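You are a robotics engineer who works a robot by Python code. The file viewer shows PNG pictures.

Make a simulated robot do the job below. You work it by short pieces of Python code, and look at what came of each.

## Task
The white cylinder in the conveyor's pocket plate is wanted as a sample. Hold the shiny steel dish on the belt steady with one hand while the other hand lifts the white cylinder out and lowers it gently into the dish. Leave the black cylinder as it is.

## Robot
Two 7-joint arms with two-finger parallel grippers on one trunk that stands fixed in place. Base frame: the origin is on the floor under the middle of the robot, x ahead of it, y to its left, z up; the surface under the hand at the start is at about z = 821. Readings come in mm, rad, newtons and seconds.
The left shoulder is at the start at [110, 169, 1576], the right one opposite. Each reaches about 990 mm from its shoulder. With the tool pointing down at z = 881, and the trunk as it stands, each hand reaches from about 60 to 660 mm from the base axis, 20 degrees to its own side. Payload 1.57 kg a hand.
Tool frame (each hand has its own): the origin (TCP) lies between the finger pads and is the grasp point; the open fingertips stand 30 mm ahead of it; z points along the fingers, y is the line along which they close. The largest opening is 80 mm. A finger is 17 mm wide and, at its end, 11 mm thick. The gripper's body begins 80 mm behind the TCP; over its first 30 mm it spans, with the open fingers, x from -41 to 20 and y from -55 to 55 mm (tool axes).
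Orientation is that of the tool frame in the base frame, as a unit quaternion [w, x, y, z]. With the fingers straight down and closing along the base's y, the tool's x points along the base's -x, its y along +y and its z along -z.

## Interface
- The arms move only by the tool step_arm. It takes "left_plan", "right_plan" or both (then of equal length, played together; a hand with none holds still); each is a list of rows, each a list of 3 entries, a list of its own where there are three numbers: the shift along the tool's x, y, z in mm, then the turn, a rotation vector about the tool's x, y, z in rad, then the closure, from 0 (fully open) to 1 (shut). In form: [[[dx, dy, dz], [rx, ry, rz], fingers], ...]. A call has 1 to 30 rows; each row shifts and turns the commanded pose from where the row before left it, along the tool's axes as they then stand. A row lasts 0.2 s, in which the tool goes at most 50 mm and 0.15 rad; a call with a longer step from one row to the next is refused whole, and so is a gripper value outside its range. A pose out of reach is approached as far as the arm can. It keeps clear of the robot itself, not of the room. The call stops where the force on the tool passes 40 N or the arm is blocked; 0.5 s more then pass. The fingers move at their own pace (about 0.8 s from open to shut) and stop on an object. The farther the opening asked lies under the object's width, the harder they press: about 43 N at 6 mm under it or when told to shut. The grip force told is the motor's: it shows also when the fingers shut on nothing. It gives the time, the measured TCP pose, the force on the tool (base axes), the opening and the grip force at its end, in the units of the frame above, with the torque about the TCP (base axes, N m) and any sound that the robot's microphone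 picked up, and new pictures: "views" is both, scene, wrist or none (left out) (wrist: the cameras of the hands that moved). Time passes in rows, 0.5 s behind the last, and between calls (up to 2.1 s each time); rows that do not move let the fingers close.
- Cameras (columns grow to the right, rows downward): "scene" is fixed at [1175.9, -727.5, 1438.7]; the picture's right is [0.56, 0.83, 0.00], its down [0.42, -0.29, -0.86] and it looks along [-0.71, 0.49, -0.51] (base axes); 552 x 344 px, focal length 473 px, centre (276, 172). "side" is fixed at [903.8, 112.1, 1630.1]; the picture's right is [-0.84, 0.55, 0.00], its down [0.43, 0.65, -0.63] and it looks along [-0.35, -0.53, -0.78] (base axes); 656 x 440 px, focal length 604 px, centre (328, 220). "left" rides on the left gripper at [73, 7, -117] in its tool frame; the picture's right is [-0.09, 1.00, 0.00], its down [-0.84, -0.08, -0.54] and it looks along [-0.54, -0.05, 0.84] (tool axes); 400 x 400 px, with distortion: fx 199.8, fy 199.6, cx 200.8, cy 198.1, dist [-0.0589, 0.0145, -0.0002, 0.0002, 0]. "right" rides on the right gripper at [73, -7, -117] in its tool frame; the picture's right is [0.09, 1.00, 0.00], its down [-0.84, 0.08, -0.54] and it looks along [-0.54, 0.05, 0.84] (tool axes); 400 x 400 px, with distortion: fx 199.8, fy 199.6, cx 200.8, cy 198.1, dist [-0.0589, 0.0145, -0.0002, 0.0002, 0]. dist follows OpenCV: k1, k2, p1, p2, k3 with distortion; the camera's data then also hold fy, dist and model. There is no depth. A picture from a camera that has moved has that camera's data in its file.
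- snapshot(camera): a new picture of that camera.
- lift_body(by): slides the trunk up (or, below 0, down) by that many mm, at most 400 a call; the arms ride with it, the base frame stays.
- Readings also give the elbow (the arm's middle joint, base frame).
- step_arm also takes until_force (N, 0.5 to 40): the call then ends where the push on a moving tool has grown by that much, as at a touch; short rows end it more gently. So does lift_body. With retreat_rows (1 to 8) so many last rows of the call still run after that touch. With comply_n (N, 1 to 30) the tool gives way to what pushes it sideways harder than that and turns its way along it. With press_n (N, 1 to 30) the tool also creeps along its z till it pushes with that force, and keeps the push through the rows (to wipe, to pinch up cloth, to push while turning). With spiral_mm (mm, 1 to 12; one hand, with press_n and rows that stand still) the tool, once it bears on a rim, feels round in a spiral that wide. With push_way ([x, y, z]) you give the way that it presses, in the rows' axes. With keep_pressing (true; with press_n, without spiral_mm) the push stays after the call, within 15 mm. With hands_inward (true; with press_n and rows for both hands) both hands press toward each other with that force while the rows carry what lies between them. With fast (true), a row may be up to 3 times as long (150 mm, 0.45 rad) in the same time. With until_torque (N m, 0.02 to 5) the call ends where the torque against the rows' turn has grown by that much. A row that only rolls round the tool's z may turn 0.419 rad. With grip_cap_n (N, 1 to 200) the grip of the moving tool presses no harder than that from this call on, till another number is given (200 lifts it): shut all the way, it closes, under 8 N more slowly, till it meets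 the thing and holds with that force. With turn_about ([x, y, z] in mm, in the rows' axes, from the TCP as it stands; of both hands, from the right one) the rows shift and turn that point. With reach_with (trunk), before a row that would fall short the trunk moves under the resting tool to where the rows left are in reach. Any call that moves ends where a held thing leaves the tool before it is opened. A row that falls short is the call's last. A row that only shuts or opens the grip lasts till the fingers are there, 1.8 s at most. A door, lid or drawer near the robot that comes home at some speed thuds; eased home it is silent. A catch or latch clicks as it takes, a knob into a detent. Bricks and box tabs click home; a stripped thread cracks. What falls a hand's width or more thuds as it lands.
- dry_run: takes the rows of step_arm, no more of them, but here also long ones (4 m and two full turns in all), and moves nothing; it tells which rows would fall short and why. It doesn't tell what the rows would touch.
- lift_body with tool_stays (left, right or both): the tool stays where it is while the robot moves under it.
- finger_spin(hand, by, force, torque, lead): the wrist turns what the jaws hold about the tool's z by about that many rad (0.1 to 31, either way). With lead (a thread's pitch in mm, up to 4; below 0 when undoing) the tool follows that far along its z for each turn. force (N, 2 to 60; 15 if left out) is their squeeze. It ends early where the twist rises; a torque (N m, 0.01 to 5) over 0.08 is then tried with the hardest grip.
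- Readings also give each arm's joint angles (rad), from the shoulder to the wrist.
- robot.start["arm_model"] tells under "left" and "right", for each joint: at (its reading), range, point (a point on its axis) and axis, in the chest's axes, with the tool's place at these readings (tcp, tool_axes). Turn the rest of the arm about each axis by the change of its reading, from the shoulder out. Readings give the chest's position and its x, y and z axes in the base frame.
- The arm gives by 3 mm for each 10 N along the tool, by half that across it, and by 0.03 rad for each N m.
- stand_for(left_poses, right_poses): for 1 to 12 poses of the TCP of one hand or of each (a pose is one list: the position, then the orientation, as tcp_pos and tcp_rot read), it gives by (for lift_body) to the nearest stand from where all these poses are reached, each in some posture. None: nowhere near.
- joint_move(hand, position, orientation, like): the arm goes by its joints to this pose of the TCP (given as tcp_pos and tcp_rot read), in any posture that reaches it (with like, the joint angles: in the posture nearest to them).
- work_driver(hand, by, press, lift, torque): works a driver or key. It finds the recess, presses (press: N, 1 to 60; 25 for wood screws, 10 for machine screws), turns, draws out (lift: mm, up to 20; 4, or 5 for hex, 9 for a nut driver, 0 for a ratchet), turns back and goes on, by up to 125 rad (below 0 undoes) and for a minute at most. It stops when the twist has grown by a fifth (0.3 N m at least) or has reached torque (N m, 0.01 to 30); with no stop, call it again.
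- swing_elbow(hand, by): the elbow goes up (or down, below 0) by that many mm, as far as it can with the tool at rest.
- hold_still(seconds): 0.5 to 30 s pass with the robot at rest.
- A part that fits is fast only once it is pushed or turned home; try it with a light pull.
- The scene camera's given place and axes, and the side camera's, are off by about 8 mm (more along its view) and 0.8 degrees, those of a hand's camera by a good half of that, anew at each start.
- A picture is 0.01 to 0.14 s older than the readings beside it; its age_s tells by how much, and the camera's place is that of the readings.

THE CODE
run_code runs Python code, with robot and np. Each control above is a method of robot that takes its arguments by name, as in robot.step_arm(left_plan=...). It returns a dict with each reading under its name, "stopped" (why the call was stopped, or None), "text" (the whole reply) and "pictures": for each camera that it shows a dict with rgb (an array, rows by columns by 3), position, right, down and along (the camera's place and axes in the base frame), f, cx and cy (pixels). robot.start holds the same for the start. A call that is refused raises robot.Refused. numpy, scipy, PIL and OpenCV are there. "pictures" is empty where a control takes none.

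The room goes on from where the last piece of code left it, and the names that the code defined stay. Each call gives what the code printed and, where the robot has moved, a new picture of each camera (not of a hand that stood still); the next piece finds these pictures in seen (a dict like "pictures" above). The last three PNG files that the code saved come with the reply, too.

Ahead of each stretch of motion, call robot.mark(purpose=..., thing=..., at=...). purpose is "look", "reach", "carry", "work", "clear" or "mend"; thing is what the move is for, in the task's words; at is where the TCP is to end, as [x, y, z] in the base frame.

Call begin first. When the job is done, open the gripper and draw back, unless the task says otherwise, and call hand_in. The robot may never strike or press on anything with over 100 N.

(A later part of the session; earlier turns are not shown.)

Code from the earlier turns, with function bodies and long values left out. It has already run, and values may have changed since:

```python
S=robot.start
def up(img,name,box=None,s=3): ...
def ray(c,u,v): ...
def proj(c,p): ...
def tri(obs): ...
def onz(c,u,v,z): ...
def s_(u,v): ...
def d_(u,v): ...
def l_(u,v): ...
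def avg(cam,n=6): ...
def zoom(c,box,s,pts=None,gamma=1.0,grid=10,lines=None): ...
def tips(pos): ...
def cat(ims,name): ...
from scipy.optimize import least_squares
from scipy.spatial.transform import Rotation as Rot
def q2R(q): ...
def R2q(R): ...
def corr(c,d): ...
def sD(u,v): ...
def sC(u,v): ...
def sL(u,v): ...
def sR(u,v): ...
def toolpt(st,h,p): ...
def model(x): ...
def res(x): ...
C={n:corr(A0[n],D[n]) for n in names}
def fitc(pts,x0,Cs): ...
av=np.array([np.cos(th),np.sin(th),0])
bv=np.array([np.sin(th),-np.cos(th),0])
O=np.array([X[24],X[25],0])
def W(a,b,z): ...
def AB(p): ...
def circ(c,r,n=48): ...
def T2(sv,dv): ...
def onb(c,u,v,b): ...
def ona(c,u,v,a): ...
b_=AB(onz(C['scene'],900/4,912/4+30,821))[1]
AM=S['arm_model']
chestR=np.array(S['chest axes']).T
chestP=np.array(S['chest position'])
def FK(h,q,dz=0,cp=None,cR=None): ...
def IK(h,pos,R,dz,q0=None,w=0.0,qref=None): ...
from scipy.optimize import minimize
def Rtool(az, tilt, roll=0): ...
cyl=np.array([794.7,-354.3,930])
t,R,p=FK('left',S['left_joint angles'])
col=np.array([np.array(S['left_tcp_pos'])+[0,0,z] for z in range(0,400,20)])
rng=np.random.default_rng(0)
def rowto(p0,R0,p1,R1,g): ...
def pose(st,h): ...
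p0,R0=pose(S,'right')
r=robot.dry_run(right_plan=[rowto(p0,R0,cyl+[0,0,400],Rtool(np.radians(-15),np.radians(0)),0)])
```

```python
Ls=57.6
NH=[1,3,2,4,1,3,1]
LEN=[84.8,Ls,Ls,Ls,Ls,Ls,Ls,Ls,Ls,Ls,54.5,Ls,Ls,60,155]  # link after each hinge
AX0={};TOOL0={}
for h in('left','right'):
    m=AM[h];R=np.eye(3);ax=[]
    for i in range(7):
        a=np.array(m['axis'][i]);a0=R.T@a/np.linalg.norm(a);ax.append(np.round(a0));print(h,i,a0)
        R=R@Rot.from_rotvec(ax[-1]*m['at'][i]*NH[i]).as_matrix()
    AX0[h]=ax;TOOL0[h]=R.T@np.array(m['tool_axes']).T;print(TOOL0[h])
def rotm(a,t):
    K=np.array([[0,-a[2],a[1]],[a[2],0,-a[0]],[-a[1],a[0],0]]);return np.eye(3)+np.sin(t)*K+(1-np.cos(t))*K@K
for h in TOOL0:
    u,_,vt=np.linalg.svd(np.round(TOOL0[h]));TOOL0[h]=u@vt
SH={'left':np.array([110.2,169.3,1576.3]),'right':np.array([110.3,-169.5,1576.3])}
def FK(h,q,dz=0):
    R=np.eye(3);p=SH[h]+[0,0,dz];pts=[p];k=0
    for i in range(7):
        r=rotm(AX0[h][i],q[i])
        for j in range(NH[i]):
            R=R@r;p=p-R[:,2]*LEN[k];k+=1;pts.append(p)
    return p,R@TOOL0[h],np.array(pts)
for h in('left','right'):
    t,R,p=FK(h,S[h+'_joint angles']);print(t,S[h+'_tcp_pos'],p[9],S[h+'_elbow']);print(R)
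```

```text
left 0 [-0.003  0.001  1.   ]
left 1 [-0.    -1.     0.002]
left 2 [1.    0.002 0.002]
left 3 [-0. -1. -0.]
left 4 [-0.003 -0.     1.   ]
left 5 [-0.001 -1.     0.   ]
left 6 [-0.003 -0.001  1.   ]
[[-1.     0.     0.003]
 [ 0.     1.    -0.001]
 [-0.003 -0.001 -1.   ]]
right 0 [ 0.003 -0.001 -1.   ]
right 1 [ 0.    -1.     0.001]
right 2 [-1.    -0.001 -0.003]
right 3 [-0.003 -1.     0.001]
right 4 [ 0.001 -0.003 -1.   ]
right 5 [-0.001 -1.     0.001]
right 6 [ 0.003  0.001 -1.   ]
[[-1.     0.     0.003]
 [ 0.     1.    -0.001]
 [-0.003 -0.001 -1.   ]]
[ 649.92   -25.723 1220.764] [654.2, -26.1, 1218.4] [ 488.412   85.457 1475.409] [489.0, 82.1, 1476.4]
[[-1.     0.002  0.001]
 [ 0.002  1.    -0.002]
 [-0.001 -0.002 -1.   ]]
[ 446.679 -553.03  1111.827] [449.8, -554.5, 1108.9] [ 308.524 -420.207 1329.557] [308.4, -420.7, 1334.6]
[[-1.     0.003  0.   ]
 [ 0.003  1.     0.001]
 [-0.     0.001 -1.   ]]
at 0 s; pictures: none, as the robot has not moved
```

```python
def toolplane(h,u,v,x,st=S,Cs=None):
    Cs=Cs or C
    o,d=ray(Cs[h],u,v);p,R=pose(st,h);o=R.T@(o-p);d=R.T@d;return o+d*(x-o[0])/d[0]
for uv in[(980,712),(1015,715),(1035,735),(1060,790),(1075,812),(1100,822),(1150,910),(1265,1125),(1178,1125),(1280,1127),(1328,1215)]:
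    print(uv,toolplane('right',uv[0]/4,uv[1]/4,8.5))
for uv in[(1225,1180),(280,1125),(1338,1432),(125,1382),(70,1268),(115,1312)]:
    print(uv,toolplane('right',uv[0]/4,uv[1]/4,20),toolplane('right',uv[0]/4,uv[1]/4,8.5))
def toolplane2(h,cam,u,v,x):
    o,d=ray(C[cam],u,v);p,R=pose(S,h);o=R.T@(o-p);d=R.T@d;return o+d*(x-o[0])/d[0]
for uv in[(92.5,83.5),(113,81),(90,60),(111,57)]: print('block',toolplane2('right','scene',*uv,-41))
for uv in[(61,52),(122,50),(57,75),(132,66),(66,45),(112,40),(63,32),(113,30)]: print('body',toolplane2('right','scene',*uv,0))
zoom(C['scene'],(30,0,170,160),7,gamma=.7).save('a.png')
```

```text
(980, 712) [ 8.5   39.923 29.749]
(1015, 715) [ 8.5   47.25  29.794]
(1035, 735) [ 8.5   49.401 21.659]
(1060, 790) [ 8.5   48.83   1.535]
(1075, 812) [ 8.5   49.548 -5.225]
(1100, 822) [ 8.5   53.118 -7.695]
(1150, 910) [  8.5    53.493 -29.686]
(1265, 1125) [  8.5    53.446 -64.703]
(1178, 1125) [  8.5    43.402 -65.1  ]
(1280, 1127) [  8.5    55.084 -64.888]
(1328, 1215) [  8.5    55.069 -74.715]
(1225, 1180) [ 20.     37.864 -78.519] [  8.5    45.895 -71.29 ]
(280, 1125) [ 20.    -39.032 -78.334] [  8.5   -46.037 -71.068]
(1338, 1432) [ 20.     37.73  -96.395] [  8.5    45.735 -92.661]
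(125, 1382) [ 20.    -39.086 -96.217] [  8.5   -46.101 -92.448]
(70, 1268) [ 20.    -47.031 -90.016] [  8.5   -55.601 -85.034]
(115, 1312) [ 20.    -42.318 -92.454] [  8.5   -49.966 -87.949]
block [-41.    -14.58  -81.603]
block [-41.     14.886 -79.723]
block [ -41.     -11.885 -115.833]
block [ -41.      17.744 -115.353]
body [   0.     -40.278 -121.123]
body [   0.      47.012 -110.672]
body [  0.    -52.482 -89.064]
body [  0.     58.856 -83.323]
body [   0.     -31.606 -129.949]
body [   0.      34.355 -127.823]
body [   0.     -31.913 -148.474]
body [   0.      38.194 -142.215]
at 0 s; pictures: a.png
```

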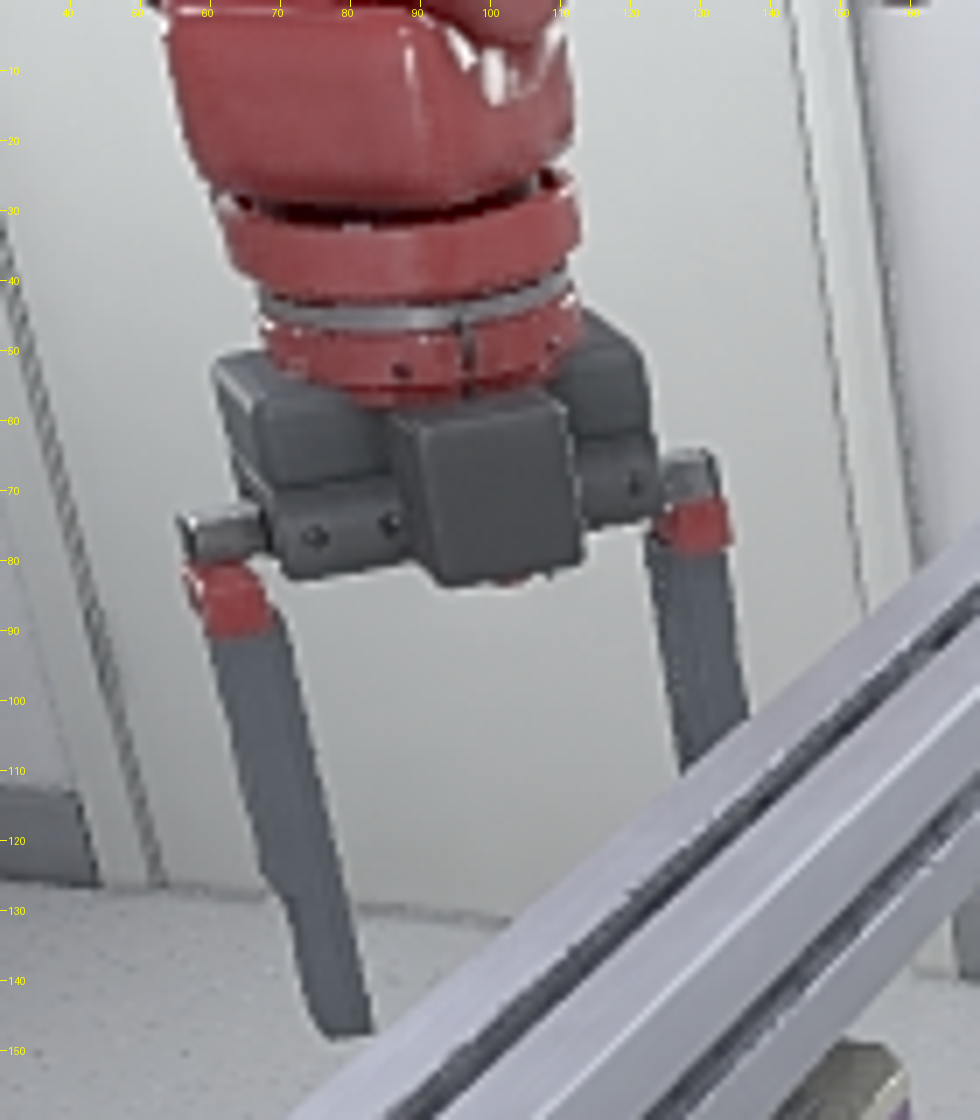

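```python
def handboxes(gap):
    g=gap/2;B=[]
    for s in(-1,1):
        for (x0,x1,y0,y1,z0,z1) in[(-8.5,8.5,g,g+10.5,-6,30),(-8.5,8.5,g,g+14,-65,-6),(-10,10,g,g+15.5,-92,-65)]:
            ys=sorted([s*y0,s*y1]);B.append([x0,x1,ys[0],ys[1],z0,z1])
    B+=[[-20,20,-39,39,-96,-79],[-22,22,-43,43,-122,-96],[-41,-20,-16,16,-117,-80],[20,90,-20,20,-140,-112]]
    return np.array(B,float)
def boxpts(B,step=7):
    out=[]
    for b in B:
        g=[np.linspace(b[2*i],b[2*i+1],max(2,int(np.ceil((b[2*i+1]-b[2*i])/step))+1)) for i in range(3)]
        G=np.stack(np.meshgrid(*g,indexing='ij'),-1).reshape(-1,3)
        on=sum(((G[:,i]==b[2*i])|(G[:,i]==b[2*i+1])).astype(int) for i in range(3))>=2
        out.append(G[on])
    return np.concatenate(out)
def sdbox(p,B):
    c=(B[:,0::2]+B[:,1::2])/2;e=(B[:,1::2]-B[:,0::2])/2
    q=np.abs(p[:,None,:]-c)-e;return np.linalg.norm(np.maximum(q,0),axis=2)+np.minimum(q.max(2),0)
MAB=np.array([av,bv,[0,0,1]])
def toAB(p):return (np.atleast_2d(p)-O)@MAB.T
ENV={'belt':[-520,900,-62,356,740,821],'rail':[-445,900,-56,-44,800,851],'plate':[-61.6,257,-62,356,880,898.6],'plateside':[-61.6,257,-63,-52,800,898],
'beam':[-286,-244,-139,400,1142,1184],'reader':[-290,-240,90,200,1055,1145],'post':[-286,-244,356,400,700,1184],'bolts':[-520,-150,-85,-56,770,830],'bin':[-900,-500,-70,360,300,800]}
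ENVB=np.array(list(ENV.values()),float);ENVN=list(ENV)
DISH=np.array([-83.5,22.2])
def sddish(p,D=None):
    D=DISH if D is None else D
    r=np.linalg.norm(p[:,:2]-D,axis=1);q=np.stack([r-52,p[:,2]-822],1);e=np.array([10.6,39]);t=np.clip(q@e/(e@e),0,1)
    return np.linalg.norm(q-t[:,None]*e,axis=1)-0.7
def armsph(pts,tcp,R):
    rad=np.array([60,58,56,55,54,52,50,50,48,46,45,44,42,42,40.])
    c=pts[:15];mid=(c[1:]+c[:-1])/2
    return np.r_[c,mid,[tcp-R[:,2]*140]],np.r_[rad,(rad[1:]+rad[:-1])/2,33]
class Arm:
    def __init__(s,h,q,dz,gap,pose=None):
        s.h=h;s.t,s.R,s.pts=FK(h,q,dz)
        if pose is not None:s.t,s.R=pose
        s.B=handboxes(gap);s.P=boxpts(s.B)@s.R.T+s.t;s.c,s.r=armsph(s.pts,s.t,s.R)
    def sd(s,p):
        return np.minimum(sdbox((p-s.t)@s.R,s.B).min(1),(np.linalg.norm(p[:,None]-s.c,axis=2)-s.r).min(1))
    def env(s):
        dh=sdbox(toAB(s.P),ENVB).min(0);da=(sdbox(toAB(s.c),ENVB)-s.r[:,None]).min(0);return dh,da
def pair(a,b):
    return min(a.sd(b.P).min(),b.sd(a.P).min()),min((a.sd(b.c)-b.r).min(),(b.sd(a.c)-a.r).min())
G_=np.array(NH,float)
def IK(h,pos,R,dz,q0,w=0.0,qref=None,marg=0.0):
    rg=np.array(AM[h]['range'])+np.array([marg,-marg]);q0=np.clip(q0,rg[:,0]+1e-4,rg[:,1]-1e-4); qref=q0 if qref is None else qref
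    def r(q):
        t,RR,_=FK(h,q,dz);return np.r_[t-pos,200*Rot.from_matrix(RR@R.T).as_rotvec(),w*(q-qref)*G_]
    s=least_squares(r,q0,bounds=(rg[:,0],rg[:,1]),max_nfev=40);return s.x,np.linalg.norm(s.fun[:6])
def Rlean(phi,tilt,roll=0):
    # phi: heading of the fingers' lean in belt axes, from +b towards +a (deg)
    d=np.sin(np.radians(phi))*av+np.cos(np.radians(phi))*bv
    return Rtool(np.arctan2(d[1],d[0]),np.radians(tilt),roll)
CW=np.array([794.8,-354.3,0])
for dz in(-300,-350,-400,-450,-500):
    row=[]
    for t in(20,25,30,35,40,45):
        R=Rlean(30,t);p=CW+[0,0,920]-15*R[:,2]
        q,e=IK('right',p,R,dz,np.array([.27,.5,0,.1,0,-.5,0]),w=1);row.append(round(e,1))
    print(dz,row,q)
```

```text
-300 [np.float64(0.0), np.float64(0.0), np.float64(0.0), np.float64(0.0), np.float64(0.0), np.float64(0.0)] [ 0.265  0.314 -0.001  0.355 -0.003 -0.526  0.   ]
-350 [np.float64(0.8), np.float64(0.0), np.float64(0.0), np.float64(0.0), np.float64(0.0), np.float64(0.0)] [ 0.265  0.346 -0.001  0.362 -0.003 -0.567  0.   ]
-400 [np.float64(5.7), np.float64(0.0), np.float64(0.0), np.float64(0.0), np.float64(0.0), np.float64(0.0)] [ 0.265  0.384 -0.002  0.358 -0.003 -0.6    0.   ]
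-450 [np.float64(13.5), np.float64(0.0), np.float64(0.0), np.float64(0.0), np.float64(0.0), np.float64(0.0)] [ 0.265  0.428 -0.002  0.344 -0.003 -0.624  0.001]
-500 [np.float64(25.2), np.float64(10.7), np.float64(0.0), np.float64(0.0), np.float64(0.0), np.float64(0.0)] [ 0.266  0.476 -0.002  0.319 -0.003 -0.64   0.001]
at 0 s; pictures: none, as the robot has not moved
```

```python
for dz in(-150,-200,-250,-300,-350):
    row=[]
    for t in(5,10,15,20,25,30):
        R=Rlean(30,t);p=CW+[0,0,920]-15*R[:,2]
        q,e=IK('right',p,R,dz,np.array([.27,.3,0,.3,0,-.5,0]),w=1);row.append(round(float(e),1))
    print(dz,row,q)
WALL=np.arctan2(10.6,39)
def leftpose(psi,tl,depth=10,ahead=10,D=None,flip=False):
    # psi: rim azimuth from -a towards -b (deg); tl: lean within the wall's plane (deg), wrist towards the robot
    D=DISH if D is None else D
    ps=np.radians(psi);out=-np.cos(ps)*av-np.sin(ps)*bv;tan=np.sin(ps)*av-np.cos(ps)*bv;Z=np.array([0,0,1.])
    upw=np.cos(WALL)*Z+np.sin(WALL)*out;n=np.cos(WALL)*out-np.sin(WALL)*Z
    c=W(D[0],D[1],861)+62.3*out-depth*upw
    z=-(np.cos(np.radians(tl))*upw+np.sin(np.radians(tl))*tan);y=-n;x=np.cross(y,z)
    R=np.stack([x,y,z],1)
    if flip:R=R@np.diag([-1,-1,1])
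    return c-(30-ahead)*z,R
for psi in(0,20,35,50):
  for tl in(40,50,60):
    p,R=leftpose(psi,tl);row=[]
    for dz in(-250,-300,-350,-400,-450):
        q,e=IK('left',p,R,dz,np.array([-.75,.3,0,.2,0,-.2,0]),w=1);row.append(round(float(e),1))
    a=Arm('left',q,dz,3,(p,R));dh,da=a.env()
    print(psi,tl,row,AB(p),'x',R[2,0].round(2),dict(zip(ENVN[:4],dh[:4].round())),q)
```

```text
-150 [48.9, 35.2, 21.6, 8.3, 0.0, 0.0] [ 0.264  0.363 -0.001  0.173 -0.001 -0.419  0.001]
-200 [43.7, 29.7, 15.8, 2.1, 0.0, 0.0] [ 0.265  0.37  -0.001  0.213 -0.002 -0.48   0.001]
-250 [41.2, 27.0, 12.9, 0.1, 0.0, 0.0] [ 0.265  0.388 -0.001  0.236 -0.002 -0.528  0.001]
-300 [41.4, 27.0, 12.7, 0.1, 0.0, 0.0] [ 0.265  0.415 -0.001  0.245 -0.002 -0.567  0.001]
-350 [44.0, 29.6, 15.2, 0.9, 0.0, 0.0] [ 0.265  0.45  -0.001  0.241 -0.001 -0.597  0.001]
0 40 [5.4, 0.0, 0.0, 0.0, 0.0] [-147.196    9.344  866.135] x -0.62 {'belt': np.float64(15.0), 'rail': np.float64(39.0), 'plate': np.float64(65.0), 'plateside': np.float64(65.0)} [-0.929  0.524 -0.008  0.109 -0.312 -0.445  0.025]
0 50 [0.0, 0.0, 0.0, 0.0, 0.0] [-146.549    6.879  863.756] x -0.74 {'belt': np.float64(15.0), 'rail': np.float64(31.0), 'plate': np.float64(58.0), 'plateside': np.float64(58.0)} [-0.949  0.426  0.013  0.235 -0.276 -0.452 -0.05 ]
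0 60 [0.0, 0.0, 0.0, 0.0, 0.0] [-145.8      4.879  861.   ] x -0.84 {'belt': np.float64(15.0), 'rail': np.float64(21.0), 'plate': np.float64(54.0), 'plateside': np.float64(53.0)} [-0.937  0.362  0.017  0.295 -0.241 -0.41  -0.075]
20 40 [0.0, 0.0, 0.0, 0.0, 0.0] [-138.957  -11.666  866.135] x -0.62 {'belt': np.float64(15.0), 'rail': np.float64(20.0), 'plate': np.float64(39.0), 'plateside': np.float64(40.0)} [-0.756  0.449 -0.045  0.236 -0.02  -0.518 -0.407]
20 50 [0.0, 0.0, 0.0, 0.0, 0.0] [-137.507  -13.761  863.756] x -0.74 {'belt': np.float64(15.0), 'rail': np.float64(15.0), 'plate': np.float64(28.0), 'plateside': np.float64(28.0)} [-0.743  0.385 -0.025  0.305  0.092 -0.493 -0.447]
20 60 [0.0, 0.0, 0.0, 0.0, 0.0] [-136.119  -15.384  861.   ] x -0.84 {'belt': np.float64(15.0), 'rail': np.float64(9.0), 'plate': np.float64(24.0), 'plateside': np.float64(23.0)} [-0.722  0.335 -0.006  0.341  0.226 -0.44  -0.492]
35 40 [0.0, 0.0, 0.0, 0.0, 0.0] [-128.303  -24.865  866.135] x -0.62 {'belt': np.float64(15.0), 'rail': np.float64(10.0), 'plate': np.float64(25.0), 'plateside': np.float64(26.0)} [-0.6    0.443 -0.079  0.245  0.201 -0.537 -0.675]
35 50 [0.0, 0.0, 0.0, 0.0, 0.0] [-126.359  -26.514  863.756] x -0.74 {'belt': np.float64(15.0), 'rail': np.float64(6.0), 'plate': np.float64(13.0), 'plateside': np.float64(13.0)} [-0.57   0.391 -0.059  0.292  0.357 -0.509 -0.723]
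35 60 [0.0, 0.0, 0.0, 0.0, 0.0] [-124.599  -27.722  861.   ] x -0.84 {'belt': np.float64(15.0), 'rail': np.float64(2.0), 'plate': np.float64(10.0), 'plateside': np.float64(9.0)} [-0.527  0.351 -0.051  0.312  0.525 -0.461 -0.799]
50 40 [0.0, 0.0, 0.0, 0.0, 0.0] [-114.595  -34.857  866.135] x -0.62 {'belt': np.float64(15.0), 'rail': np.float64(2.0), 'plate': np.float64(18.0), 'plateside': np.float64(19.0)} [-0.468  0.472 -0.093  0.196  0.429 -0.534 -0.966]
50 50 [0.0, 0.0, 0.0, 0.0, 0.0] [-112.291  -35.946  863.756] x -0.74 {'belt': np.float64(15.0), 'rail': np.float64(1.0), 'plate': np.float64(6.0), 'plateside': np.float64(5.0)} [-0.407  0.433 -0.092  0.221  0.598 -0.509 -1.032]
50 60 [0.1, 0.0, 0.0, 0.0, 0.0] [-110.277  -36.658  861.   ] x -0.84 {'belt': np.float64(15.0), 'rail': np.float64(-0.0), 'plate': np.float64(-0.0), 'plateside': np.float64(-0.0)} [-0.354  0.406 -0.091  0.22   0.785 -0.474 -1.142]
at 0 s; pictures: none, as the robot has not moved
```

```python
CH=40.
def cylpts(c,z0):
    return np.concatenate([circ([c[0],c[1],z0+z],25,24) for z in(0,13,27,CH)])
def rightpose(c,z0,phi,t,hc=27,ahead=15):
    R=Rlean(phi,t);return np.array([c[0],c[1],z0+hc])-(30-ahead)*R[:,2],R
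qL0=np.array([-.75,.4,0,.3,0,-.5,-.4]);qR0=np.array([.33,.3,0,.4,0,-.6,0])
def evalK2(psi,tl,phi,t,ac,bc,dz,qR=None,qL=None,verbose=False,ups=(0,30,80)):
    pl,Rl=leftpose(psi,tl);ql,el=IK('left',pl,Rl,dz,qL0 if qL is None else qL,w=1);a=Arm('left',ql,dz,3,(pl,Rl))
    c=W(ac,bc,0);out={}
    def put(k,v):out[k]=min(out.get(k,999),float(v))
    dh,da=a.env();put('Lenv',dh[1:].min());put('Larm',da.min())
    for upz in ups:
        pr,Rr_=rightpose(c,822.5+upz,phi,t);qr,er=IK('right',pr,Rr_,dz,qR0 if qR is None else qR,w=1);b=Arm('right',qr,dz,58,(pr,Rr_))
        dh,da=b.env();put('Rplate',dh[2]);put('Rbeam',min(dh[4],da[4]));put('Rdish',sddish(toAB(b.P)).min())
        h1,h2=pair(a,b);put('hands',h1);put('arms',h2)
        cp=cylpts(c,822.5+upz);put('cylL',a.sd(cp).min());put('cylplate',-61.6-ac-25);put('cyldish',sddish(toAB(cp)).min());put('-ik',-max(er,el))
    return {k:round(v) for k,v in out.items()},ql,qr
import time;t0=time.time()
for psi,tl in((0,55),(20,55),(30,50),(35,55)):
    for phi,t in((40,25),(60,25),(80,25),(100,25),(60,35),(80,35),(100,35),(80,45),(100,45),(120,45)):
        print(psi,tl,phi,t,evalK2(psi,tl,phi,t,-94,26,-320,ups=(0,60))[0])
print(time.time()-t0)
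```

```text
0 55 40 25 {'Lenv': 26, 'Larm': 70, 'Rplate': -1, 'Rbeam': -21, 'Rdish': 4, 'hands': -19, 'arms': -20, 'cylL': 11, 'cylplate': 7, 'cyldish': 15, '-ik': 0}
0 55 60 25 {'Lenv': 26, 'Larm': 70, 'Rplate': 1, 'Rbeam': -36, 'Rdish': 5, 'hands': -4, 'arms': 7, 'cylL': 11, 'cylplate': 7, 'cyldish': 15, '-ik': 0}
0 55 80 25 {'Lenv': 26, 'Larm': 70, 'Rplate': 12, 'Rbeam': -42, 'Rdish': 7, 'hands': 8, 'arms': -10, 'cylL': 11, 'cylplate': 7, 'cyldish': 15, '-ik': 0}
0 55 100 25 {'Lenv': 26, 'Larm': 70, 'Rplate': 12, 'Rbeam': -35, 'Rdish': 10, 'hands': 8, 'arms': 2, 'cylL': 11, 'cylplate': 7, 'cyldish': 15, '-ik': 0}
0 55 60 35 {'Lenv': 26, 'Larm': 70, 'Rplate': 3, 'Rbeam': -15, 'Rdish': 4, 'hands': -9, 'arms': 8, 'cylL': 11, 'cylplate': 7, 'cyldish': 15, '-ik': 0}
0 55 80 35 {'Lenv': 26, 'Larm': 70, 'Rplate': 11, 'Rbeam': -20, 'Rdish': 5, 'hands': 5, 'arms': 28, 'cylL': 11, 'cylplate': 7, 'cyldish': 15, '-ik': 0}
0 55 100 35 {'Lenv': 26, 'Larm': 70, 'Rplate': 11, 'Rbeam': -43, 'Rdish': 8, 'hands': 0, 'arms': 12, 'cylL': 11, 'cylplate': 7, 'cyldish': 15, '-ik': 0}
0 55 80 45 {'Lenv': 26, 'Larm': 70, 'Rplate': 11, 'Rbeam': 14, 'Rdish': 3, 'hands': -3, 'arms': 20, 'cylL': 11, 'cylplate': 7, 'cyldish': 15, '-ik': 0}
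0 55 100 45 {'Lenv': 26, 'Larm': 70, 'Rplate': 11, 'Rbeam': 6, 'Rdish': 4, 'hands': -6, 'arms': 54, 'cylL': 11, 'cylplate': 7, 'cyldish': 15, '-ik': 0}
0 55 120 45 {'Lenv': 26, 'Larm': 70, 'Rplate': 3, 'Rbeam': -24, 'Rdish': 4, 'hands': -6, 'arms': 70, 'cylL': 11, 'cylplate': 7, 'cyldish': 15, '-ik': -18}
20 55 40 25 {'Lenv': 12, 'Larm': 63, 'Rplate': -1, 'Rbeam': -21, 'Rdish': 4, 'hands': -2, 'arms': 24, 'cylL': 13, 'cylplate': 7, 'cyldish': 15, '-ik': 0}
20 55 60 25 {'Lenv': 12, 'Larm': 63, 'Rplate': 1, 'Rbeam': -36, 'Rdish': 5, 'hands': 11, 'arms': 39, 'cylL': 13, 'cylplate': 7, 'cyldish': 15, '-ik': 0}
20 55 80 25 {'Lenv': 12, 'Larm': 63, 'Rplate': 12, 'Rbeam': -42, 'Rdish': 7, 'hands': 10, 'arms': 57, 'cylL': 13, 'cylplate': 7, 'cyldish': 15, '-ik': 0}
20 55 100 25 {'Lenv': 12, 'Larm': 63, 'Rplate': 12, 'Rbeam': -35, 'Rdish': 10, 'hands': 1, 'arms': 70, 'cylL': 13, 'cylplate': 7, 'cyldish': 15, '-ik': 0}
20 55 60 35 {'Lenv': 12, 'Larm': 63, 'Rplate': 3, 'Rbeam': -15, 'Rdish': 4, 'hands': 8, 'arms': 31, 'cylL': 13, 'cylplate': 7, 'cyldish': 15, '-ik': 0}
20 55 80 35 {'Lenv': 12, 'Larm': 63, 'Rplate': 11, 'Rbeam': -20, 'Rdish': 5, 'hands': 2, 'arms': 57, 'cylL': 13, 'cylplate': 7, 'cyldish': 15, '-ik': 0}
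20 55 100 35 {'Lenv': 12, 'Larm': 63, 'Rplate': 11, 'Rbeam': -43, 'Rdish': 8, 'hands': -2, 'arms': 79, 'cylL': 13, 'cylplate': 7, 'cyldish': 15, '-ik': 0}
20 55 80 45 {'Lenv': 12, 'Larm': 63, 'Rplate': 11, 'Rbeam': 14, 'Rdish': 3, 'hands': -4, 'arms': 57, 'cylL': 13, 'cylplate': 7, 'cyldish': 15, '-ik': 0}
20 55 100 45 {'Lenv': 12, 'Larm': 63, 'Rplate': 11, 'Rbeam': 6, 'Rdish': 4, 'hands': -4, 'arms': 82, 'cylL': 13, 'cylplate': 7, 'cyldish': 15, '-ik': 0}
20 55 120 45 {'Lenv': 12, 'Larm': 63, 'Rplate': 3, 'Rbeam': -24, 'Rdish': 4, 'hands': -5, 'arms': 87, 'cylL': 13, 'cylplate': 7, 'cyldish': 15, '-ik': -18}
30 50 40 25 {'Lenv': 8, 'Larm': 57, 'Rplate': -1, 'Rbeam': -21, 'Rdish': 4, 'hands': 3, 'arms': 23, 'cylL': 14, 'cylplate': 7, 'cyldish': 15, '-ik': 0}
30 50 60 25 {'Lenv': 8, 'Larm': 57, 'Rplate': 1, 'Rbeam': -36, 'Rdish': 5, 'hands': 16, 'arms': 39, 'cylL': 14, 'cylplate': 7, 'cyldish': 15, '-ik': 0}
30 50 80 25 {'Lenv': 8, 'Larm': 57, 'Rplate': 12, 'Rbeam': -42, 'Rdish': 7, 'hands': 6, 'arms': 58, 'cylL': 14, 'cylplate': 7, 'cyldish': 15, '-ik': 0}
30 50 100 25 {'Lenv': 8, 'Larm': 57, 'Rplate': 12, 'Rbeam': -35, 'Rdish': 10, 'hands': 3, 'arms': 77, 'cylL': 14, 'cylplate': 7, 'cyldish': 15, '-ik': 0}
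30 50 60 35 {'Lenv': 8, 'Larm': 57, 'Rplate': 3, 'Rbeam': -15, 'Rdish': 4, 'hands': 5, 'arms': 35, 'cylL': 14, 'cylplate': 7, 'cyldish': 15, '-ik': 0}
30 50 80 35 {'Lenv': 8, 'Larm': 57, 'Rplate': 11, 'Rbeam': -20, 'Rdish': 5, 'hands': -1, 'arms': 62, 'cylL': 14, 'cylplate': 7, 'cyldish': 15, '-ik': 0}
30 50 100 35 {'Lenv': 8, 'Larm': 57, 'Rplate': 11, 'Rbeam': -43, 'Rdish': 8, 'hands': -1, 'arms': 81, 'cylL': 14, 'cylplate': 7, 'cyldish': 15, '-ik': 0}
30 50 80 45 {'Lenv': 8, 'Larm': 57, 'Rplate': 11, 'Rbeam': 14, 'Rdish': 3, 'hands': -5, 'arms': 66, 'cylL': 14, 'cylplate': 7, 'cyldish': 15, '-ik': 0}
30 50 100 45 {'Lenv': 8, 'Larm': 57, 'Rplate': 11, 'Rbeam': 6, 'Rdish': 4, 'hands': -4, 'arms': 82, 'cylL': 14, 'cylplate': 7, 'cyldish': 15, '-ik': 0}
30 50 120 45 {'Lenv': 8, 'Larm': 57, 'Rplate': 3, 'Rbeam': -24, 'Rdish': 4, 'hands': -2, 'arms': 87, 'cylL': 14, 'cylplate': 7, 'cyldish': 15, '-ik': -18}
35 55 40 25 {'Lenv': 4, 'Larm': 50, 'Rplate': -1, 'Rbeam': -21, 'Rdish': 4, 'hands': 10, 'arms': 36, 'cylL': 15, 'cylplate': 7, 'cyldish': 15, '-ik': 0}
35 55 60 25 {'Lenv': 4, 'Larm': 50, 'Rplate': 1, 'Rbeam': -36, 'Rdish': 5, 'hands': 15, 'arms': 54, 'cylL': 15, 'cylplate': 7, 'cyldish': 15, '-ik': 0}
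35 55 80 25 {'Lenv': 4, 'Larm': 50, 'Rplate': 12, 'Rbeam': -42, 'Rdish': 7, 'hands': 5, 'arms': 73, 'cylL': 15, 'cylplate': 7, 'cyldish': 15, '-ik': 0}
35 55 100 25 {'Lenv': 4, 'Larm': 50, 'Rplate': 12, 'Rbeam': -35, 'Rdish': 10, 'hands': 2, 'arms': 87, 'cylL': 15, 'cylplate': 7, 'cyldish': 15, '-ik': 0}
35 55 60 35 {'Lenv': 4, 'Larm': 50, 'Rplate': 3, 'Rbeam': -15, 'Rdish': 4, 'hands': 6, 'arms': 52, 'cylL': 15, 'cylplate': 7, 'cyldish': 15, '-ik': 0}
35 55 80 35 {'Lenv': 4, 'Larm': 50, 'Rplate': 11, 'Rbeam': -20, 'Rdish': 5, 'hands': 0, 'arms': 78, 'cylL': 15, 'cylplate': 7, 'cyldish': 15, '-ik': 0}
35 55 100 35 {'Lenv': 4, 'Larm': 50, 'Rplate': 11, 'Rbeam': -43, 'Rdish': 8, 'hands': 0, 'arms': 89, 'cylL': 15, 'cylplate': 7, 'cyldish': 15, '-ik': 0}
35 55 80 45 {'Lenv': 4, 'Larm': 50, 'Rplate': 11, 'Rbeam': 14, 'Rdish': 3, 'hands': -1, 'arms': 84, 'cylL': 15, 'cylplate': 7, 'cyldish': 15, '-ik': 0}
35 55 100 45 {'Lenv': 4, 'Larm': 50, 'Rplate': 11, 'Rbeam': 6, 'Rdish': 4, 'hands': -3, 'arms': 90, 'cylL': 15, 'cylplate': 7, 'cyldish': 15, '-ik': 0}
35 55 120 45 {'Lenv': 4, 'Larm': 50, 'Rplate': 3, 'Rbeam': -24, 'Rdish': 4, 'hands': -1, 'arms': 91, 'cylL': 15, 'cylplate': 7, 'cyldish': 15, '-ik': -18}
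10.103683948516846
at 0 s; pictures: none, as the robot has not moved
```

```python
HB={g:handboxes(g) for g in(3,20,50,57)};HP={g:boxpts(HB[g],5) for g in HB}
class Hand:
    def __init__(s,p,R,g):
        s.t,s.R=p,R;s.B=HB[g];s.P=HP[g]@R.T+p;s.c=p-np.outer([140,170,195,215],R[:,2]);s.r=np.array([34,38,40,40.])
    def sd(s,p):return np.minimum(sdbox((p-s.t)@s.R,s.B).min(1),(np.linalg.norm(p[:,None]-s.c,axis=2)-s.r).min(1))
def handeval(psi,tl,phi,t,ac,bc,hc=31,depth=9):
    pl,Rl=leftpose(psi,tl,depth);a=Hand(pl,Rl,3);ao=Hand(pl,Rl,20);o={}
    o['Lenv']=sdbox(toAB(ao.P),ENVB[1:4]).min();c=W(ac,bc,0)
    pr,Rr_=rightpose(c,822.5,phi,t,hc,ahead=10);b=Hand(pr,Rr_,57)
    o['Rplate']=sdbox(toAB(b.P),ENVB[2:3]).min();o['Rdish']=sddish(toAB(b.P)).min()
    near=b.P[b.P[:,2]<1000];o['hands']=min(a.sd(near).min(),b.sd(a.P).min())
    o['cylL']=a.sd(np.concatenate([circ([c[0],c[1],z],25,24) for z in(840,850,860,870,885,900)])).min();o['cylplate']=-61.6-ac-25
    o['cyldish']=49-np.hypot(ac-DISH[0],bc-DISH[1])-25
    return o
wt_={'Lenv':1,'Rplate':1,'Rdish':.8,'hands':1.3,'cylL':1,'cylplate':1,'cyldish':.7}
def soft(o): 
    v=np.array([o[k]/wt_[k] for k in wt_]);return np.log(np.exp(-v/1.5).sum())*1.5
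best={}
for phi,t in((60,22),(75,22),(90,22),(105,22),(75,35),(90,35),(75,45),(90,45),(-80,22),(-90,22)):
    bb=None
    for psi0 in(-5,30):
        s=minimize(lambda x:soft(handeval(x[0],min(x[1],70),phi,t,x[2],x[3])),[psi0,55,-96,26],method='Nelder-Mead',options=dict(maxfev=90,initial_simplex=np.array([psi0,55,-96,26])+np.r_[np.zeros((1,4)),np.diag([10,8,3,4])]))
        if bb is None or s.fun<bb.fun:bb=s
    x=bb.x;best[phi,t]=x
    print(phi,t,x.round(),{k:round(v) for k,v in handeval(x[0],min(x[1],70),phi,t,x[2],x[3]).items()})
```

```text
60 22 [  6.  61. -96.  20.] {'Lenv': 14, 'Rplate': 14, 'Rdish': 10, 'hands': 16, 'cylL': 9, 'cylplate': 9, 'cyldish': 11}
75 22 [  3.  62. -96.  22.] {'Lenv': 15, 'Rplate': 24, 'Rdish': 11, 'hands': 21, 'cylL': 9, 'cylplate': 9, 'cyldish': 12}
90 22 [-19.  64. -97.  19.] {'Lenv': 18, 'Rplate': 34, 'Rdish': 10, 'hands': 17, 'cylL': 10, 'cylplate': 10, 'cyldish': 10}
105 22 [-25.  66. -97.  21.] {'Lenv': 15, 'Rplate': 25, 'Rdish': 9, 'hands': 20, 'cylL': 10, 'cylplate': 10, 'cyldish': 10}
75 35 [ -0.  67. -96.  23.] {'Lenv': 13, 'Rplate': 26, 'Rdish': 10, 'hands': 15, 'cylL': 9, 'cylplate': 9, 'cyldish': 12}
90 35 [-13.  65. -95.  25.] {'Lenv': 14, 'Rplate': 34, 'Rdish': 10, 'hands': 14, 'cylL': 9, 'cylplate': 9, 'cyldish': 12}
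75 45 [ -3.  80. -94.  23.] {'Lenv': 11, 'Rplate': 26, 'Rdish': 7, 'hands': 9, 'cylL': 11, 'cylplate': 7, 'cyldish': 13}
90 45 [-19.  81. -94.  27.] {'Lenv': 7, 'Rplate': 33, 'Rdish': 5, 'hands': 9, 'cylL': 10, 'cylplate': 7, 'cyldish': 12}
-80 22 [  14.   56. -101.   28.] {'Lenv': 12, 'Rplate': 5, 'Rdish': 7, 'hands': 10, 'cylL': 6, 'cylplate': 15, 'cyldish': 6}
-90 22 [ 16.  53. -98.  25.] {'Lenv': 14, 'Rplate': 8, 'Rdish': 9, 'hands': 18, 'cylL': 9, 'cylplate': 11, 'cyldish': 9}
at 0 s; pictures: none, as the robot has not moved
```

```python
def IKq3(h,pos,R,dz,q0,q3):
    rg=np.array(AM[h]['range']);idx=[0,1,3,4,5,6];q=np.clip(np.array(q0,float),rg[:,0]+1e-4,rg[:,1]-1e-4);q[2]=q3
    def r(x):
        q[idx]=x;t,RR,_=FK(h,q,dz);return np.r_[t-pos,200*Rot.from_matrix(RR@R.T).as_rotvec()]
    s=least_squares(r,q[idx],bounds=(rg[idx,0],rg[idx,1]),max_nfev=25);q[idx]=s.x;return q.copy(),np.linalg.norm(s.fun)
def beamclr(h,q,dz):
    t,R,pts=FK(h,q,dz);c,r=armsph(pts,t,R);d=sdbox(toAB(c),ENVB[4:5])[:,0]-r;return d.min()
for phi,t in((45,22),(60,22),(75,22),(75,35),(75,45)):
  for dz in(-200,-270,-340,-420):
    row=[]
    for q3 in(-.6,-.4,-.2,0,.2,.4):
        cl=999;ee=0;q=qR0
        for upz in(0,90):
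            pr,Rr_=rightpose(W(-96,22,0),822.5+upz,phi,t,31,10);q,e=IKq3('right',pr,Rr_,dz,q,q3);cl=min(cl,beamclr('right',q,dz));ee=max(ee,e)
        row.append(('%4d'%cl) if ee<1 else '   x')
    print(phi,t,dz,*row)
```

```text
45 22 -200    6    7    x    x    x  -36
45 22 -270    1    x    x    x    x    x
45 22 -340    x    x    x    x    x    x
45 22 -420    x    x    x    x    x    x
60 22 -200  -24  -17    x    x    x  -47
60 22 -270  -31    x    x    x    x    x
60 22 -340  -51    x    x    x    x    x
60 22 -420    x    x    x    x    x    x
75 22 -200    x  -41    x    x    x  -57
75 22 -270  -53    x    x    x    x    x
75 22 -340    x    x    x    x    x    x
75 22 -420    x    x    x    x    x    x
75 35 -200  -60  -61  -59  -59  -60  -62
75 35 -270  -58    x    x    x  -56  -58
75 35 -340  -58    x    x    x    x    x
75 35 -420  -59    x    x    x    x    x
75 45 -200  -34  -30  -26  -23  -23  -25
75 45 -270  -28    x    x  -18  -18  -20
75 45 -340  -22    x    x    x  -15  -16
75 45 -420  -17    x    x    x    x    x
at 0 s; pictures: none, as the robot has not moved
```

```python
def FKJ(h,q,dz=0):
    R=np.eye(3);p=SH[h]+[0,0,dz];pts=[p];k=0;hs=[]
    for i in range(7):
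        a=AX0[h][i];r=rotm(a,q[i]);aw=R@a
        for j in range(NH[i]):
            hs.append((i,aw,p));R=R@r;p=p-R[:,2]*LEN[k];k+=1;pts.append(p)
    J=np.zeros((6,7));I=np.array([x[0] for x in hs]);A=np.array([x[1] for x in hs]);Pp=np.array([x[2] for x in hs])
    V=np.cross(A,p-Pp);np.add.at(J.T,I,np.c_[V,200*A])
    return p,R@TOOL0[h],np.array(pts),J
def logR(R):
    v=np.array([R[2,1]-R[1,2],R[0,2]-R[2,0],R[1,0]-R[0,1]])/2;s=np.linalg.norm(v);c=(np.trace(R)-1)/2
    return v if s<1e-9 else v/s*np.arctan2(s,c)
RG=np.array(AM['right']['range'])
def IKf(h,pos,R,dz,q0,n=40,marg=0.0):
    q=np.array(q0,float);lo,hi=RG[:,0]+marg,RG[:,1]-marg;q=np.clip(q,lo,hi)
    for it in range(n):
        t,RR,_,J=FKJ(h,q,dz);e=np.r_[pos-t,200*logR(R@RR.T)];en=np.linalg.norm(e)
        if en<.05:break
        if en>120:e*=120/en
        free=np.ones(7,bool)
        for _ in range(3):
            Jf=J*free;dq=Jf.T@np.linalg.solve(Jf@Jf.T+25*np.eye(6),e)
            bad=((q<=lo+1e-9)&(dq<0))|((q>=hi-1e-9)&(dq>0))
            if not bad.any():break
            free&=~bad
        m=np.abs(dq).max()
        if m>.3:dq*=.3/m
        q=np.clip(q+dq,lo,hi)
    return q,en
t0=time.time()
for phi,t in((30,22),(45,22),(60,22),(60,35),(60,48),(75,48),(-60,22),(-75,22)):
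  for dz in(-150,-250,-350,-450,-550):
    pr,Rr_=rightpose(W(-96,22,0),822.5+60,phi,t,31,10);res_=[]
    for k in range(24):
        q0=rng.uniform(RG[:,0],RG[:,1]);q0[0]=rng.uniform(-.8,1.2);q0[6]*=.3;q0[4]*=.6
        q,e=IKf('right',pr,Rr_,dz,q0,30)
        if e<1:res_.append((beamclr('right',q,dz),q))
    res_.sort(key=lambda x:-x[0])
    print(phi,t,dz,len(res_),(round(res_[0][0]),res_[0][1].round(2)) if res_ else None)
print(time.time()-t0)
```

```text
30 22 -150 13 (31, array([ 0.81,  0.22, -0.44,  0.33, -0.64, -0.57, -0.29]))
30 22 -250 11 (34, array([ 0.76,  0.28, -0.46,  0.37, -0.69, -0.66, -0.3 ]))
30 22 -350 0 None
30 22 -450 8 (46, array([-0.6 ,  0.6 ,  0.61,  0.19, -0.07, -0.68, -0.43]))
30 22 -550 0 None
45 22 -150 16 (7, array([ 0.91,  0.23, -0.46,  0.31,  2.61,  0.57,  2.59]))
45 22 -250 14 (6, array([ 1.01,  0.28, -0.58,  0.32, -0.67, -0.64, -0.52]))
45 22 -350 0 None
45 22 -450 4 (-34, array([ 1.28,  0.57, -0.56,  0.2 ,  0.21, -0.68, -0.  ]))
45 22 -550 0 None
60 22 -150 18 (-19, array([ 0.99,  0.25, -0.45,  0.28, -0.38, -0.58, -0.78]))
60 22 -250 15 (-21, array([ 1.06,  0.3 , -0.54,  0.3 , -0.44, -0.66, -0.72]))
60 22 -350 7 (-36, array([ 1.25,  0.42, -0.6 ,  0.24, -0.16, -0.68, -0.47]))
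60 22 -450 6 (-50, array([ 1.24,  0.58, -0.49,  0.19, -2.79,  0.68,  2.87]))
60 22 -550 0 None
60 35 -150 19 (-31, array([ 0.61,  0.2 , -0.05,  0.4 ,  0.36, -0.58, -0.68]))
60 35 -250 18 (-25, array([ 0.59,  0.25, -0.01,  0.44, -2.66,  0.67,  2.62]))
60 35 -350 8 (-23, array([ 0.33,  0.33,  0.32,  0.41,  1.04, -0.68, -0.28]))
60 35 -450 0 None
60 35 -550 1 (-23, array([ 1.31,  0.61, -0.46,  0.22,  0.61, -0.66, -0.19]))
60 48 -150 17 (10, array([ 0.61,  0.16,  0.04,  0.4 ,  0.69, -0.49, -0.73]))
60 48 -250 12 (17, array([ 0.56,  0.2 ,  0.15,  0.45,  0.88, -0.56, -0.47]))
60 48 -350 13 (24, array([ 0.67,  0.27,  0.03,  0.48,  0.78, -0.66, -0.36]))
60 48 -450 9 (26, array([ 0.56,  0.36,  0.19,  0.45, -2.05,  0.68,  2.98]))
60 48 -550 2 (25, array([ 1.4 ,  0.49, -0.58,  0.31,  0.33, -0.67, -0.27]))
75 48 -150 14 (9, array([ 0.44,  0.21,  0.23,  0.31,  1.13, -0.49, -1.02]))
75 48 -250 18 (18, array([ 0.71,  0.25,  0.03,  0.39,  0.86, -0.61, -0.83]))
75 48 -350 15 (25, array([ 0.73,  0.31,  0.02,  0.4 ,  0.94, -0.67, -0.63]))
75 48 -450 13 (26, array([ 0.52,  0.4 ,  0.24,  0.36,  1.25, -0.68, -0.5 ]))
75 48 -550 5 (26, array([ 1.27,  0.53, -0.38,  0.26,  0.77, -0.66, -0.46]))
-60 22 -150 16 (120, array([-0.09,  0.52,  0.16, -0.05,  2.76,  0.46, -1.46]))
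-60 22 -250 16 (128, array([-0.32,  0.55,  0.31,  0.01, -0.43, -0.54,  1.5 ]))
-60 22 -350 7 (129, array([-0.27,  0.59,  0.27,  0.04, -0.51, -0.62,  1.42]))
-60 22 -450 0 None
-60 22 -550 0 None
-75 22 -150 0 None
-75 22 -250 0 None
-75 22 -350 0 None
-75 22 -450 0 None
-75 22 -550 0 None
14.459425210952759
at 0 s; pictures: none, as the robot has not moved
```

```python
FL=np.diag([-1.,-1,1])
def handeval(psi,tl,phi,t,ac,bc,hc=32,depth=8,fl=False,fr=False,ahead=10):
    pl,Rl=leftpose(psi,tl,depth,flip=fl);a=Hand(pl,Rl,3);ao=Hand(pl,Rl,20);o={}
    o['Lenv']=min(sdbox(toAB(ao.P),ENVB[[0,1,2,3,7]]).min(),30);c=W(ac,bc,0)
    pr,Rr_=rightpose(c,822.5,phi,t,hc,ahead)
    if fr:Rr_=Rr_@FL
    b=Hand(pr,Rr_,57);pb=toAB(b.P)
    low=pb[pb[:,2]<898.6].copy();low[:,2]=890
    o['Rplate']=min(sdbox(pb,ENVB[[1,2]]).min(),sdbox(low,ENVB[2:3]).min());o['Rdish']=sddish(pb).min()
    o['hands']=min(a.sd(b.P).min(),b.sd(a.P).min(),(a.sd(b.c)-b.r).min())
    o['cylL']=a.sd(np.concatenate([circ([c[0],c[1],z],25,24) for z in(840,850,860,870,885,900)])).min();o['cylplate']=-61.6-ac-25
    o['cyldish']=49-np.hypot(ac-DISH[0],bc-DISH[1])-25
    return o
t0=time.time()
for phi,t,fr in((30,21,0),(40,21,0),(40,21,1),(60,50,1),(75,50,1),(90,50,1),(105,50,1),(90,56,1)):
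    for psi0,tl0 in((-5,65),(55,30)):
        s=minimize(lambda x:soft(handeval(x[0],min(x[1],78),phi,t,x[2],x[3],fr=fr)),[psi0,tl0,-96,26],method='Nelder-Mead',options=dict(maxfev=70,initial_simplex=np.array([psi0,tl0,-96,26])+np.r_[np.zeros((1,4)),np.diag([10,8,3,4])]))
        x=s.x
        print(phi,t,fr,x.round(),{k:round(v) for k,v in handeval(x[0],min(x[1],78),phi,t,x[2],x[3],fr=fr).items()})
print(time.time()-t0)
```

```text
30 21 0 [  13.   72. -103.   25.] {'Lenv': 3, 'Rplate': 1, 'Rdish': 0, 'hands': 5, 'cylL': 4, 'cylplate': 16, 'cyldish': 5}
30 21 0 [  35.   53. -103.   30.] {'Lenv': 3, 'Rplate': 2, 'Rdish': 0, 'hands': 16, 'cylL': 12, 'cylplate': 17, 'cyldish': 3}
40 21 0 [  32.   51. -102.   18.] {'Lenv': 6, 'Rplate': 3, 'Rdish': 3, 'hands': 8, 'cylL': 4, 'cylplate': 15, 'cyldish': 6}
40 21 0 [  22.   58. -101.   32.] {'Lenv': 7, 'Rplate': 3, 'Rdish': 0, 'hands': 19, 'cylL': 10, 'cylplate': 15, 'cyldish': 4}
40 21 1 [  25.   54. -102.   18.] {'Lenv': 8, 'Rplate': 3, 'Rdish': 3, 'hands': 12, 'cylL': 4, 'cylplate': 15, 'cyldish': 5}
40 21 1 [  22.   58. -101.   32.] {'Lenv': 7, 'Rplate': 3, 'Rdish': 0, 'hands': 26, 'cylL': 10, 'cylplate': 15, 'cyldish': 4}
60 50 1 [  8.  69. -98.  25.] {'Lenv': 7, 'Rplate': 6, 'Rdish': 3, 'hands': 5, 'cylL': 8, 'cylplate': 11, 'cyldish': 9}
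60 50 1 [ 27.  61. -96.  41.] {'Lenv': 3, 'Rplate': 3, 'Rdish': 0, 'hands': 6, 'cylL': 22, 'cylplate': 9, 'cyldish': 1}
75 50 1 [ -5.  74. -93.  22.] {'Lenv': 8, 'Rplate': 9, 'Rdish': 6, 'hands': 8, 'cylL': 12, 'cylplate': 7, 'cyldish': 14}
75 50 1 [ 33.  56. -91.  35.] {'Lenv': 3, 'Rplate': 6, 'Rdish': 3, 'hands': 4, 'cylL': 23, 'cylplate': 4, 'cyldish': 9}
90 50 1 [-19.  71. -92.  25.] {'Lenv': 6, 'Rplate': 18, 'Rdish': 6, 'hands': 6, 'cylL': 12, 'cylplate': 6, 'cyldish': 15}
90 50 1 [ 41.  25. -90.  35.] {'Lenv': 5, 'Rplate': 15, 'Rdish': 3, 'hands': 3, 'cylL': 26, 'cylplate': 3, 'cyldish': 9}
105 50 1 [-19.  72. -90.  23.] {'Lenv': 4, 'Rplate': 5, 'Rdish': 9, 'hands': 3, 'cylL': 15, 'cylplate': 3, 'cyldish': 18}
105 50 1 [ 40.  25. -94.  34.] {'Lenv': 5, 'Rplate': 9, 'Rdish': 3, 'hands': 6, 'cylL': 22, 'cylplate': 7, 'cyldish': 9}
90 56 1 [-10.  80. -90.  20.] {'Lenv': 3, 'Rplate': 15, 'Rdish': 5, 'hands': 3, 'cylL': 16, 'cylplate': 3, 'cyldish': 17}
90 56 1 [ 41.  18. -95.  41.] {'Lenv': 5, 'Rplate': 21, 'Rdish': 0, 'hands': 4, 'cylL': 27, 'cylplate': 9, 'cyldish': 2}
5.357278347015381
at 0 s; pictures: none, as the robot has not moved
```

```python
for dz in(-200,-270):
  for t in(30,36,42,48,54):
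    print('dz',dz,'t',t)
    for phi in(20,35,50,65,80):
        row=[];q=np.array([.5,.2,0.05,.42,.4,-.55,-.4])
        for upz in(0,20,40,60,85):
            pr,Rr_=rightpose(W(-96,22,0),822.5+upz,phi,t,32,10);q,e=IKf('right',pr,Rr_,dz,q,40,marg=.005)
            row.append('%4d%s'%(beamclr('right',q,dz),'x' if e>1 else ' '))
        print('  ',phi,*row,q.round(2))
```

```text
dz -200 t 30
   20   54    44    36    32    31  [ 0.27  0.23  0.05  0.47  0.01 -0.67  0.14]
   35   30    16     4    -2    -4  [ 0.38  0.23  0.04  0.46  0.2  -0.67 -0.1 ]
   50   17     0   -15   -30   -38  [ 0.47  0.24  0.04  0.44  0.37 -0.67 -0.35]
   65   11    -5   -23   -40   -57  [ 0.52  0.27  0.05  0.4   0.53 -0.67 -0.6 ]
   80    2   -13   -29   -46   -59  [ 0.54  0.31  0.07  0.34  0.64 -0.67 -0.88]
dz -200 t 36
   20   67    55    45    38    34  [ 0.27  0.19  0.05  0.49 -0.01 -0.64  0.14]
   35   43    27    13     1    -7  [ 0.4   0.19  0.04  0.49  0.21 -0.64 -0.1 ]
   50   32    13    -4   -22   -40  [ 0.51  0.21  0.02  0.46  0.41 -0.64 -0.36]
   65   29    10    -8   -26   -50  [ 0.59  0.24  0.03  0.42  0.59 -0.64 -0.62]
   80   20     4   -11   -30   -54  [ 0.61  0.29  0.04  0.35  0.71 -0.65 -0.9 ]
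dz -200 t 42
   20   80    67    55    46    39  [ 0.26  0.16  0.04  0.51 -0.03 -0.6   0.15]
   35   57    39    23     7    -6  [ 0.42  0.16  0.03  0.51  0.22 -0.6  -0.11]
   50   50    31    12    -5   -29  [ 0.55  0.18  0.01  0.48  0.45 -0.6  -0.39]
   65   47    29    10    -8   -31  [ 0.64  0.22  0.01  0.43  0.64 -0.61 -0.65]
   80   42    25     6   -11   -33  [ 0.68  0.27  0.02  0.35  0.78 -0.63 -0.94]
dz -200 t 48
   20   99    85    71    60    49  [ 0.26  0.13  0.04  0.53 -0.07 -0.55  0.15]
   35   76    59    42    26     7  [ 0.43  0.13  0.02  0.52  0.23 -0.55 -0.13]
   50   70    51    33    14    -8  [ 0.59  0.16  0.    0.49  0.49 -0.56 -0.42]
   65   67    49    31    12   -10  [ 0.69  0.2  -0.    0.43  0.7  -0.58 -0.7 ]
   80   65    47    30    13    -5  [ 0.74  0.26  0.    0.35  0.85 -0.6  -0.98]
dz -200 t 54
   20  121   106    91    76    61  [ 0.25  0.1   0.03  0.53 -0.11 -0.5   0.15]
   35  100    82    65    48    26  [ 0.45  0.1   0.02  0.53  0.24 -0.5  -0.16]
   50   92    73    55    36    13  [ 0.62  0.13 -0.    0.49  0.54 -0.52 -0.47]
   65   90    72    54    36    15  [ 0.73  0.18 -0.01  0.43  0.78 -0.55 -0.76]
   80   90    72    56    39    17  [ 0.79  0.24 -0.01  0.34  0.92 -0.58 -1.05]
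dz -270 t 30
   20   59    43    22     8     2  [ 0.    0.27  0.46  0.44  0.75 -0.67  0.44]
   35   36    21     1   -15   -27  [ 0.16  0.28  0.38  0.44  0.8  -0.67  0.16]
   50   24     7   -12   -31   -49  [ 0.26  0.29  0.32  0.42  0.87 -0.67 -0.14]
   65   17    -1   -21   -38   -58  [ 0.28  0.32  0.32  0.38  0.96 -0.67 -0.45]
   80   13    -5   -24   -44   -61  [ 0.16  0.35  0.41  0.3   1.04 -0.68 -0.84]
dz -270 t 36
   20   70    57    47    28    13  [ 0.12  0.24  0.38  0.49  0.64 -0.67  0.47]
   35   46    30    15     0   -21  [ 0.3   0.25  0.25  0.49  0.65 -0.67  0.14]
   50   36    17     0   -19   -38  [ 0.43  0.26  0.18  0.47  0.73 -0.67 -0.16]
   65   33    14    -3   -22   -47  [ 0.5   0.29  0.16  0.42  0.84 -0.67 -0.46]
   80   30    11    -7   -26   -50  [ 0.46  0.33  0.21  0.35  0.98 -0.67 -0.77]
dz -270 t 42
   20   84    70    58    48    43  [ 0.28  0.21 -0.03  0.54 -0.19 -0.68  0.03]
   35   61    43    26    10    -5  [ 0.43  0.21  0.02  0.53  0.24 -0.68 -0.08]
   50   54    36    17    -1   -24  [ 0.58  0.23 -0.01  0.5   0.44 -0.68 -0.32]
   65   52    33    15    -3   -27  [ 0.68  0.26 -0.02  0.45  0.64 -0.68 -0.55]
   80   48    30    11    -6   -28  [ 0.72  0.31 -0.    0.37  0.8  -0.68 -0.81]
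dz -270 t 48
   20  103    88    75    63    49  [ 0.26  0.17  0.06  0.55 -0.03 -0.64  0.15]
   35   81    64    46    29    10  [ 0.44  0.18  0.02  0.55  0.25 -0.63 -0.09]
   50   75    56    38    19    -3  [ 0.61  0.2  -0.02  0.52  0.48 -0.64 -0.34]
   65   73    54    36    17    -5  [ 0.73  0.24 -0.04  0.45  0.69 -0.64 -0.59]
   80   71    53    35    18    -3  [ 0.79  0.29 -0.03  0.37  0.85 -0.65 -0.85]
dz -270 t 54
   20  125   108    93    78    62  [ 0.25  0.14  0.05  0.57 -0.06 -0.59  0.15]
   35  105    87    68    50    28  [ 0.46  0.15  0.02  0.56  0.26 -0.58 -0.11]
   50   97    79    60    42    18  [ 0.64  0.17 -0.03  0.52  0.52 -0.59 -0.38]
   65   96    78    60    42    19  [ 0.77  0.21 -0.05  0.46  0.74 -0.61 -0.63]
   80   96    79    62    43    20  [ 0.84  0.27 -0.05  0.37  0.91 -0.63 -0.89]
at 0 s; pictures: none, as the robot has not moved
```

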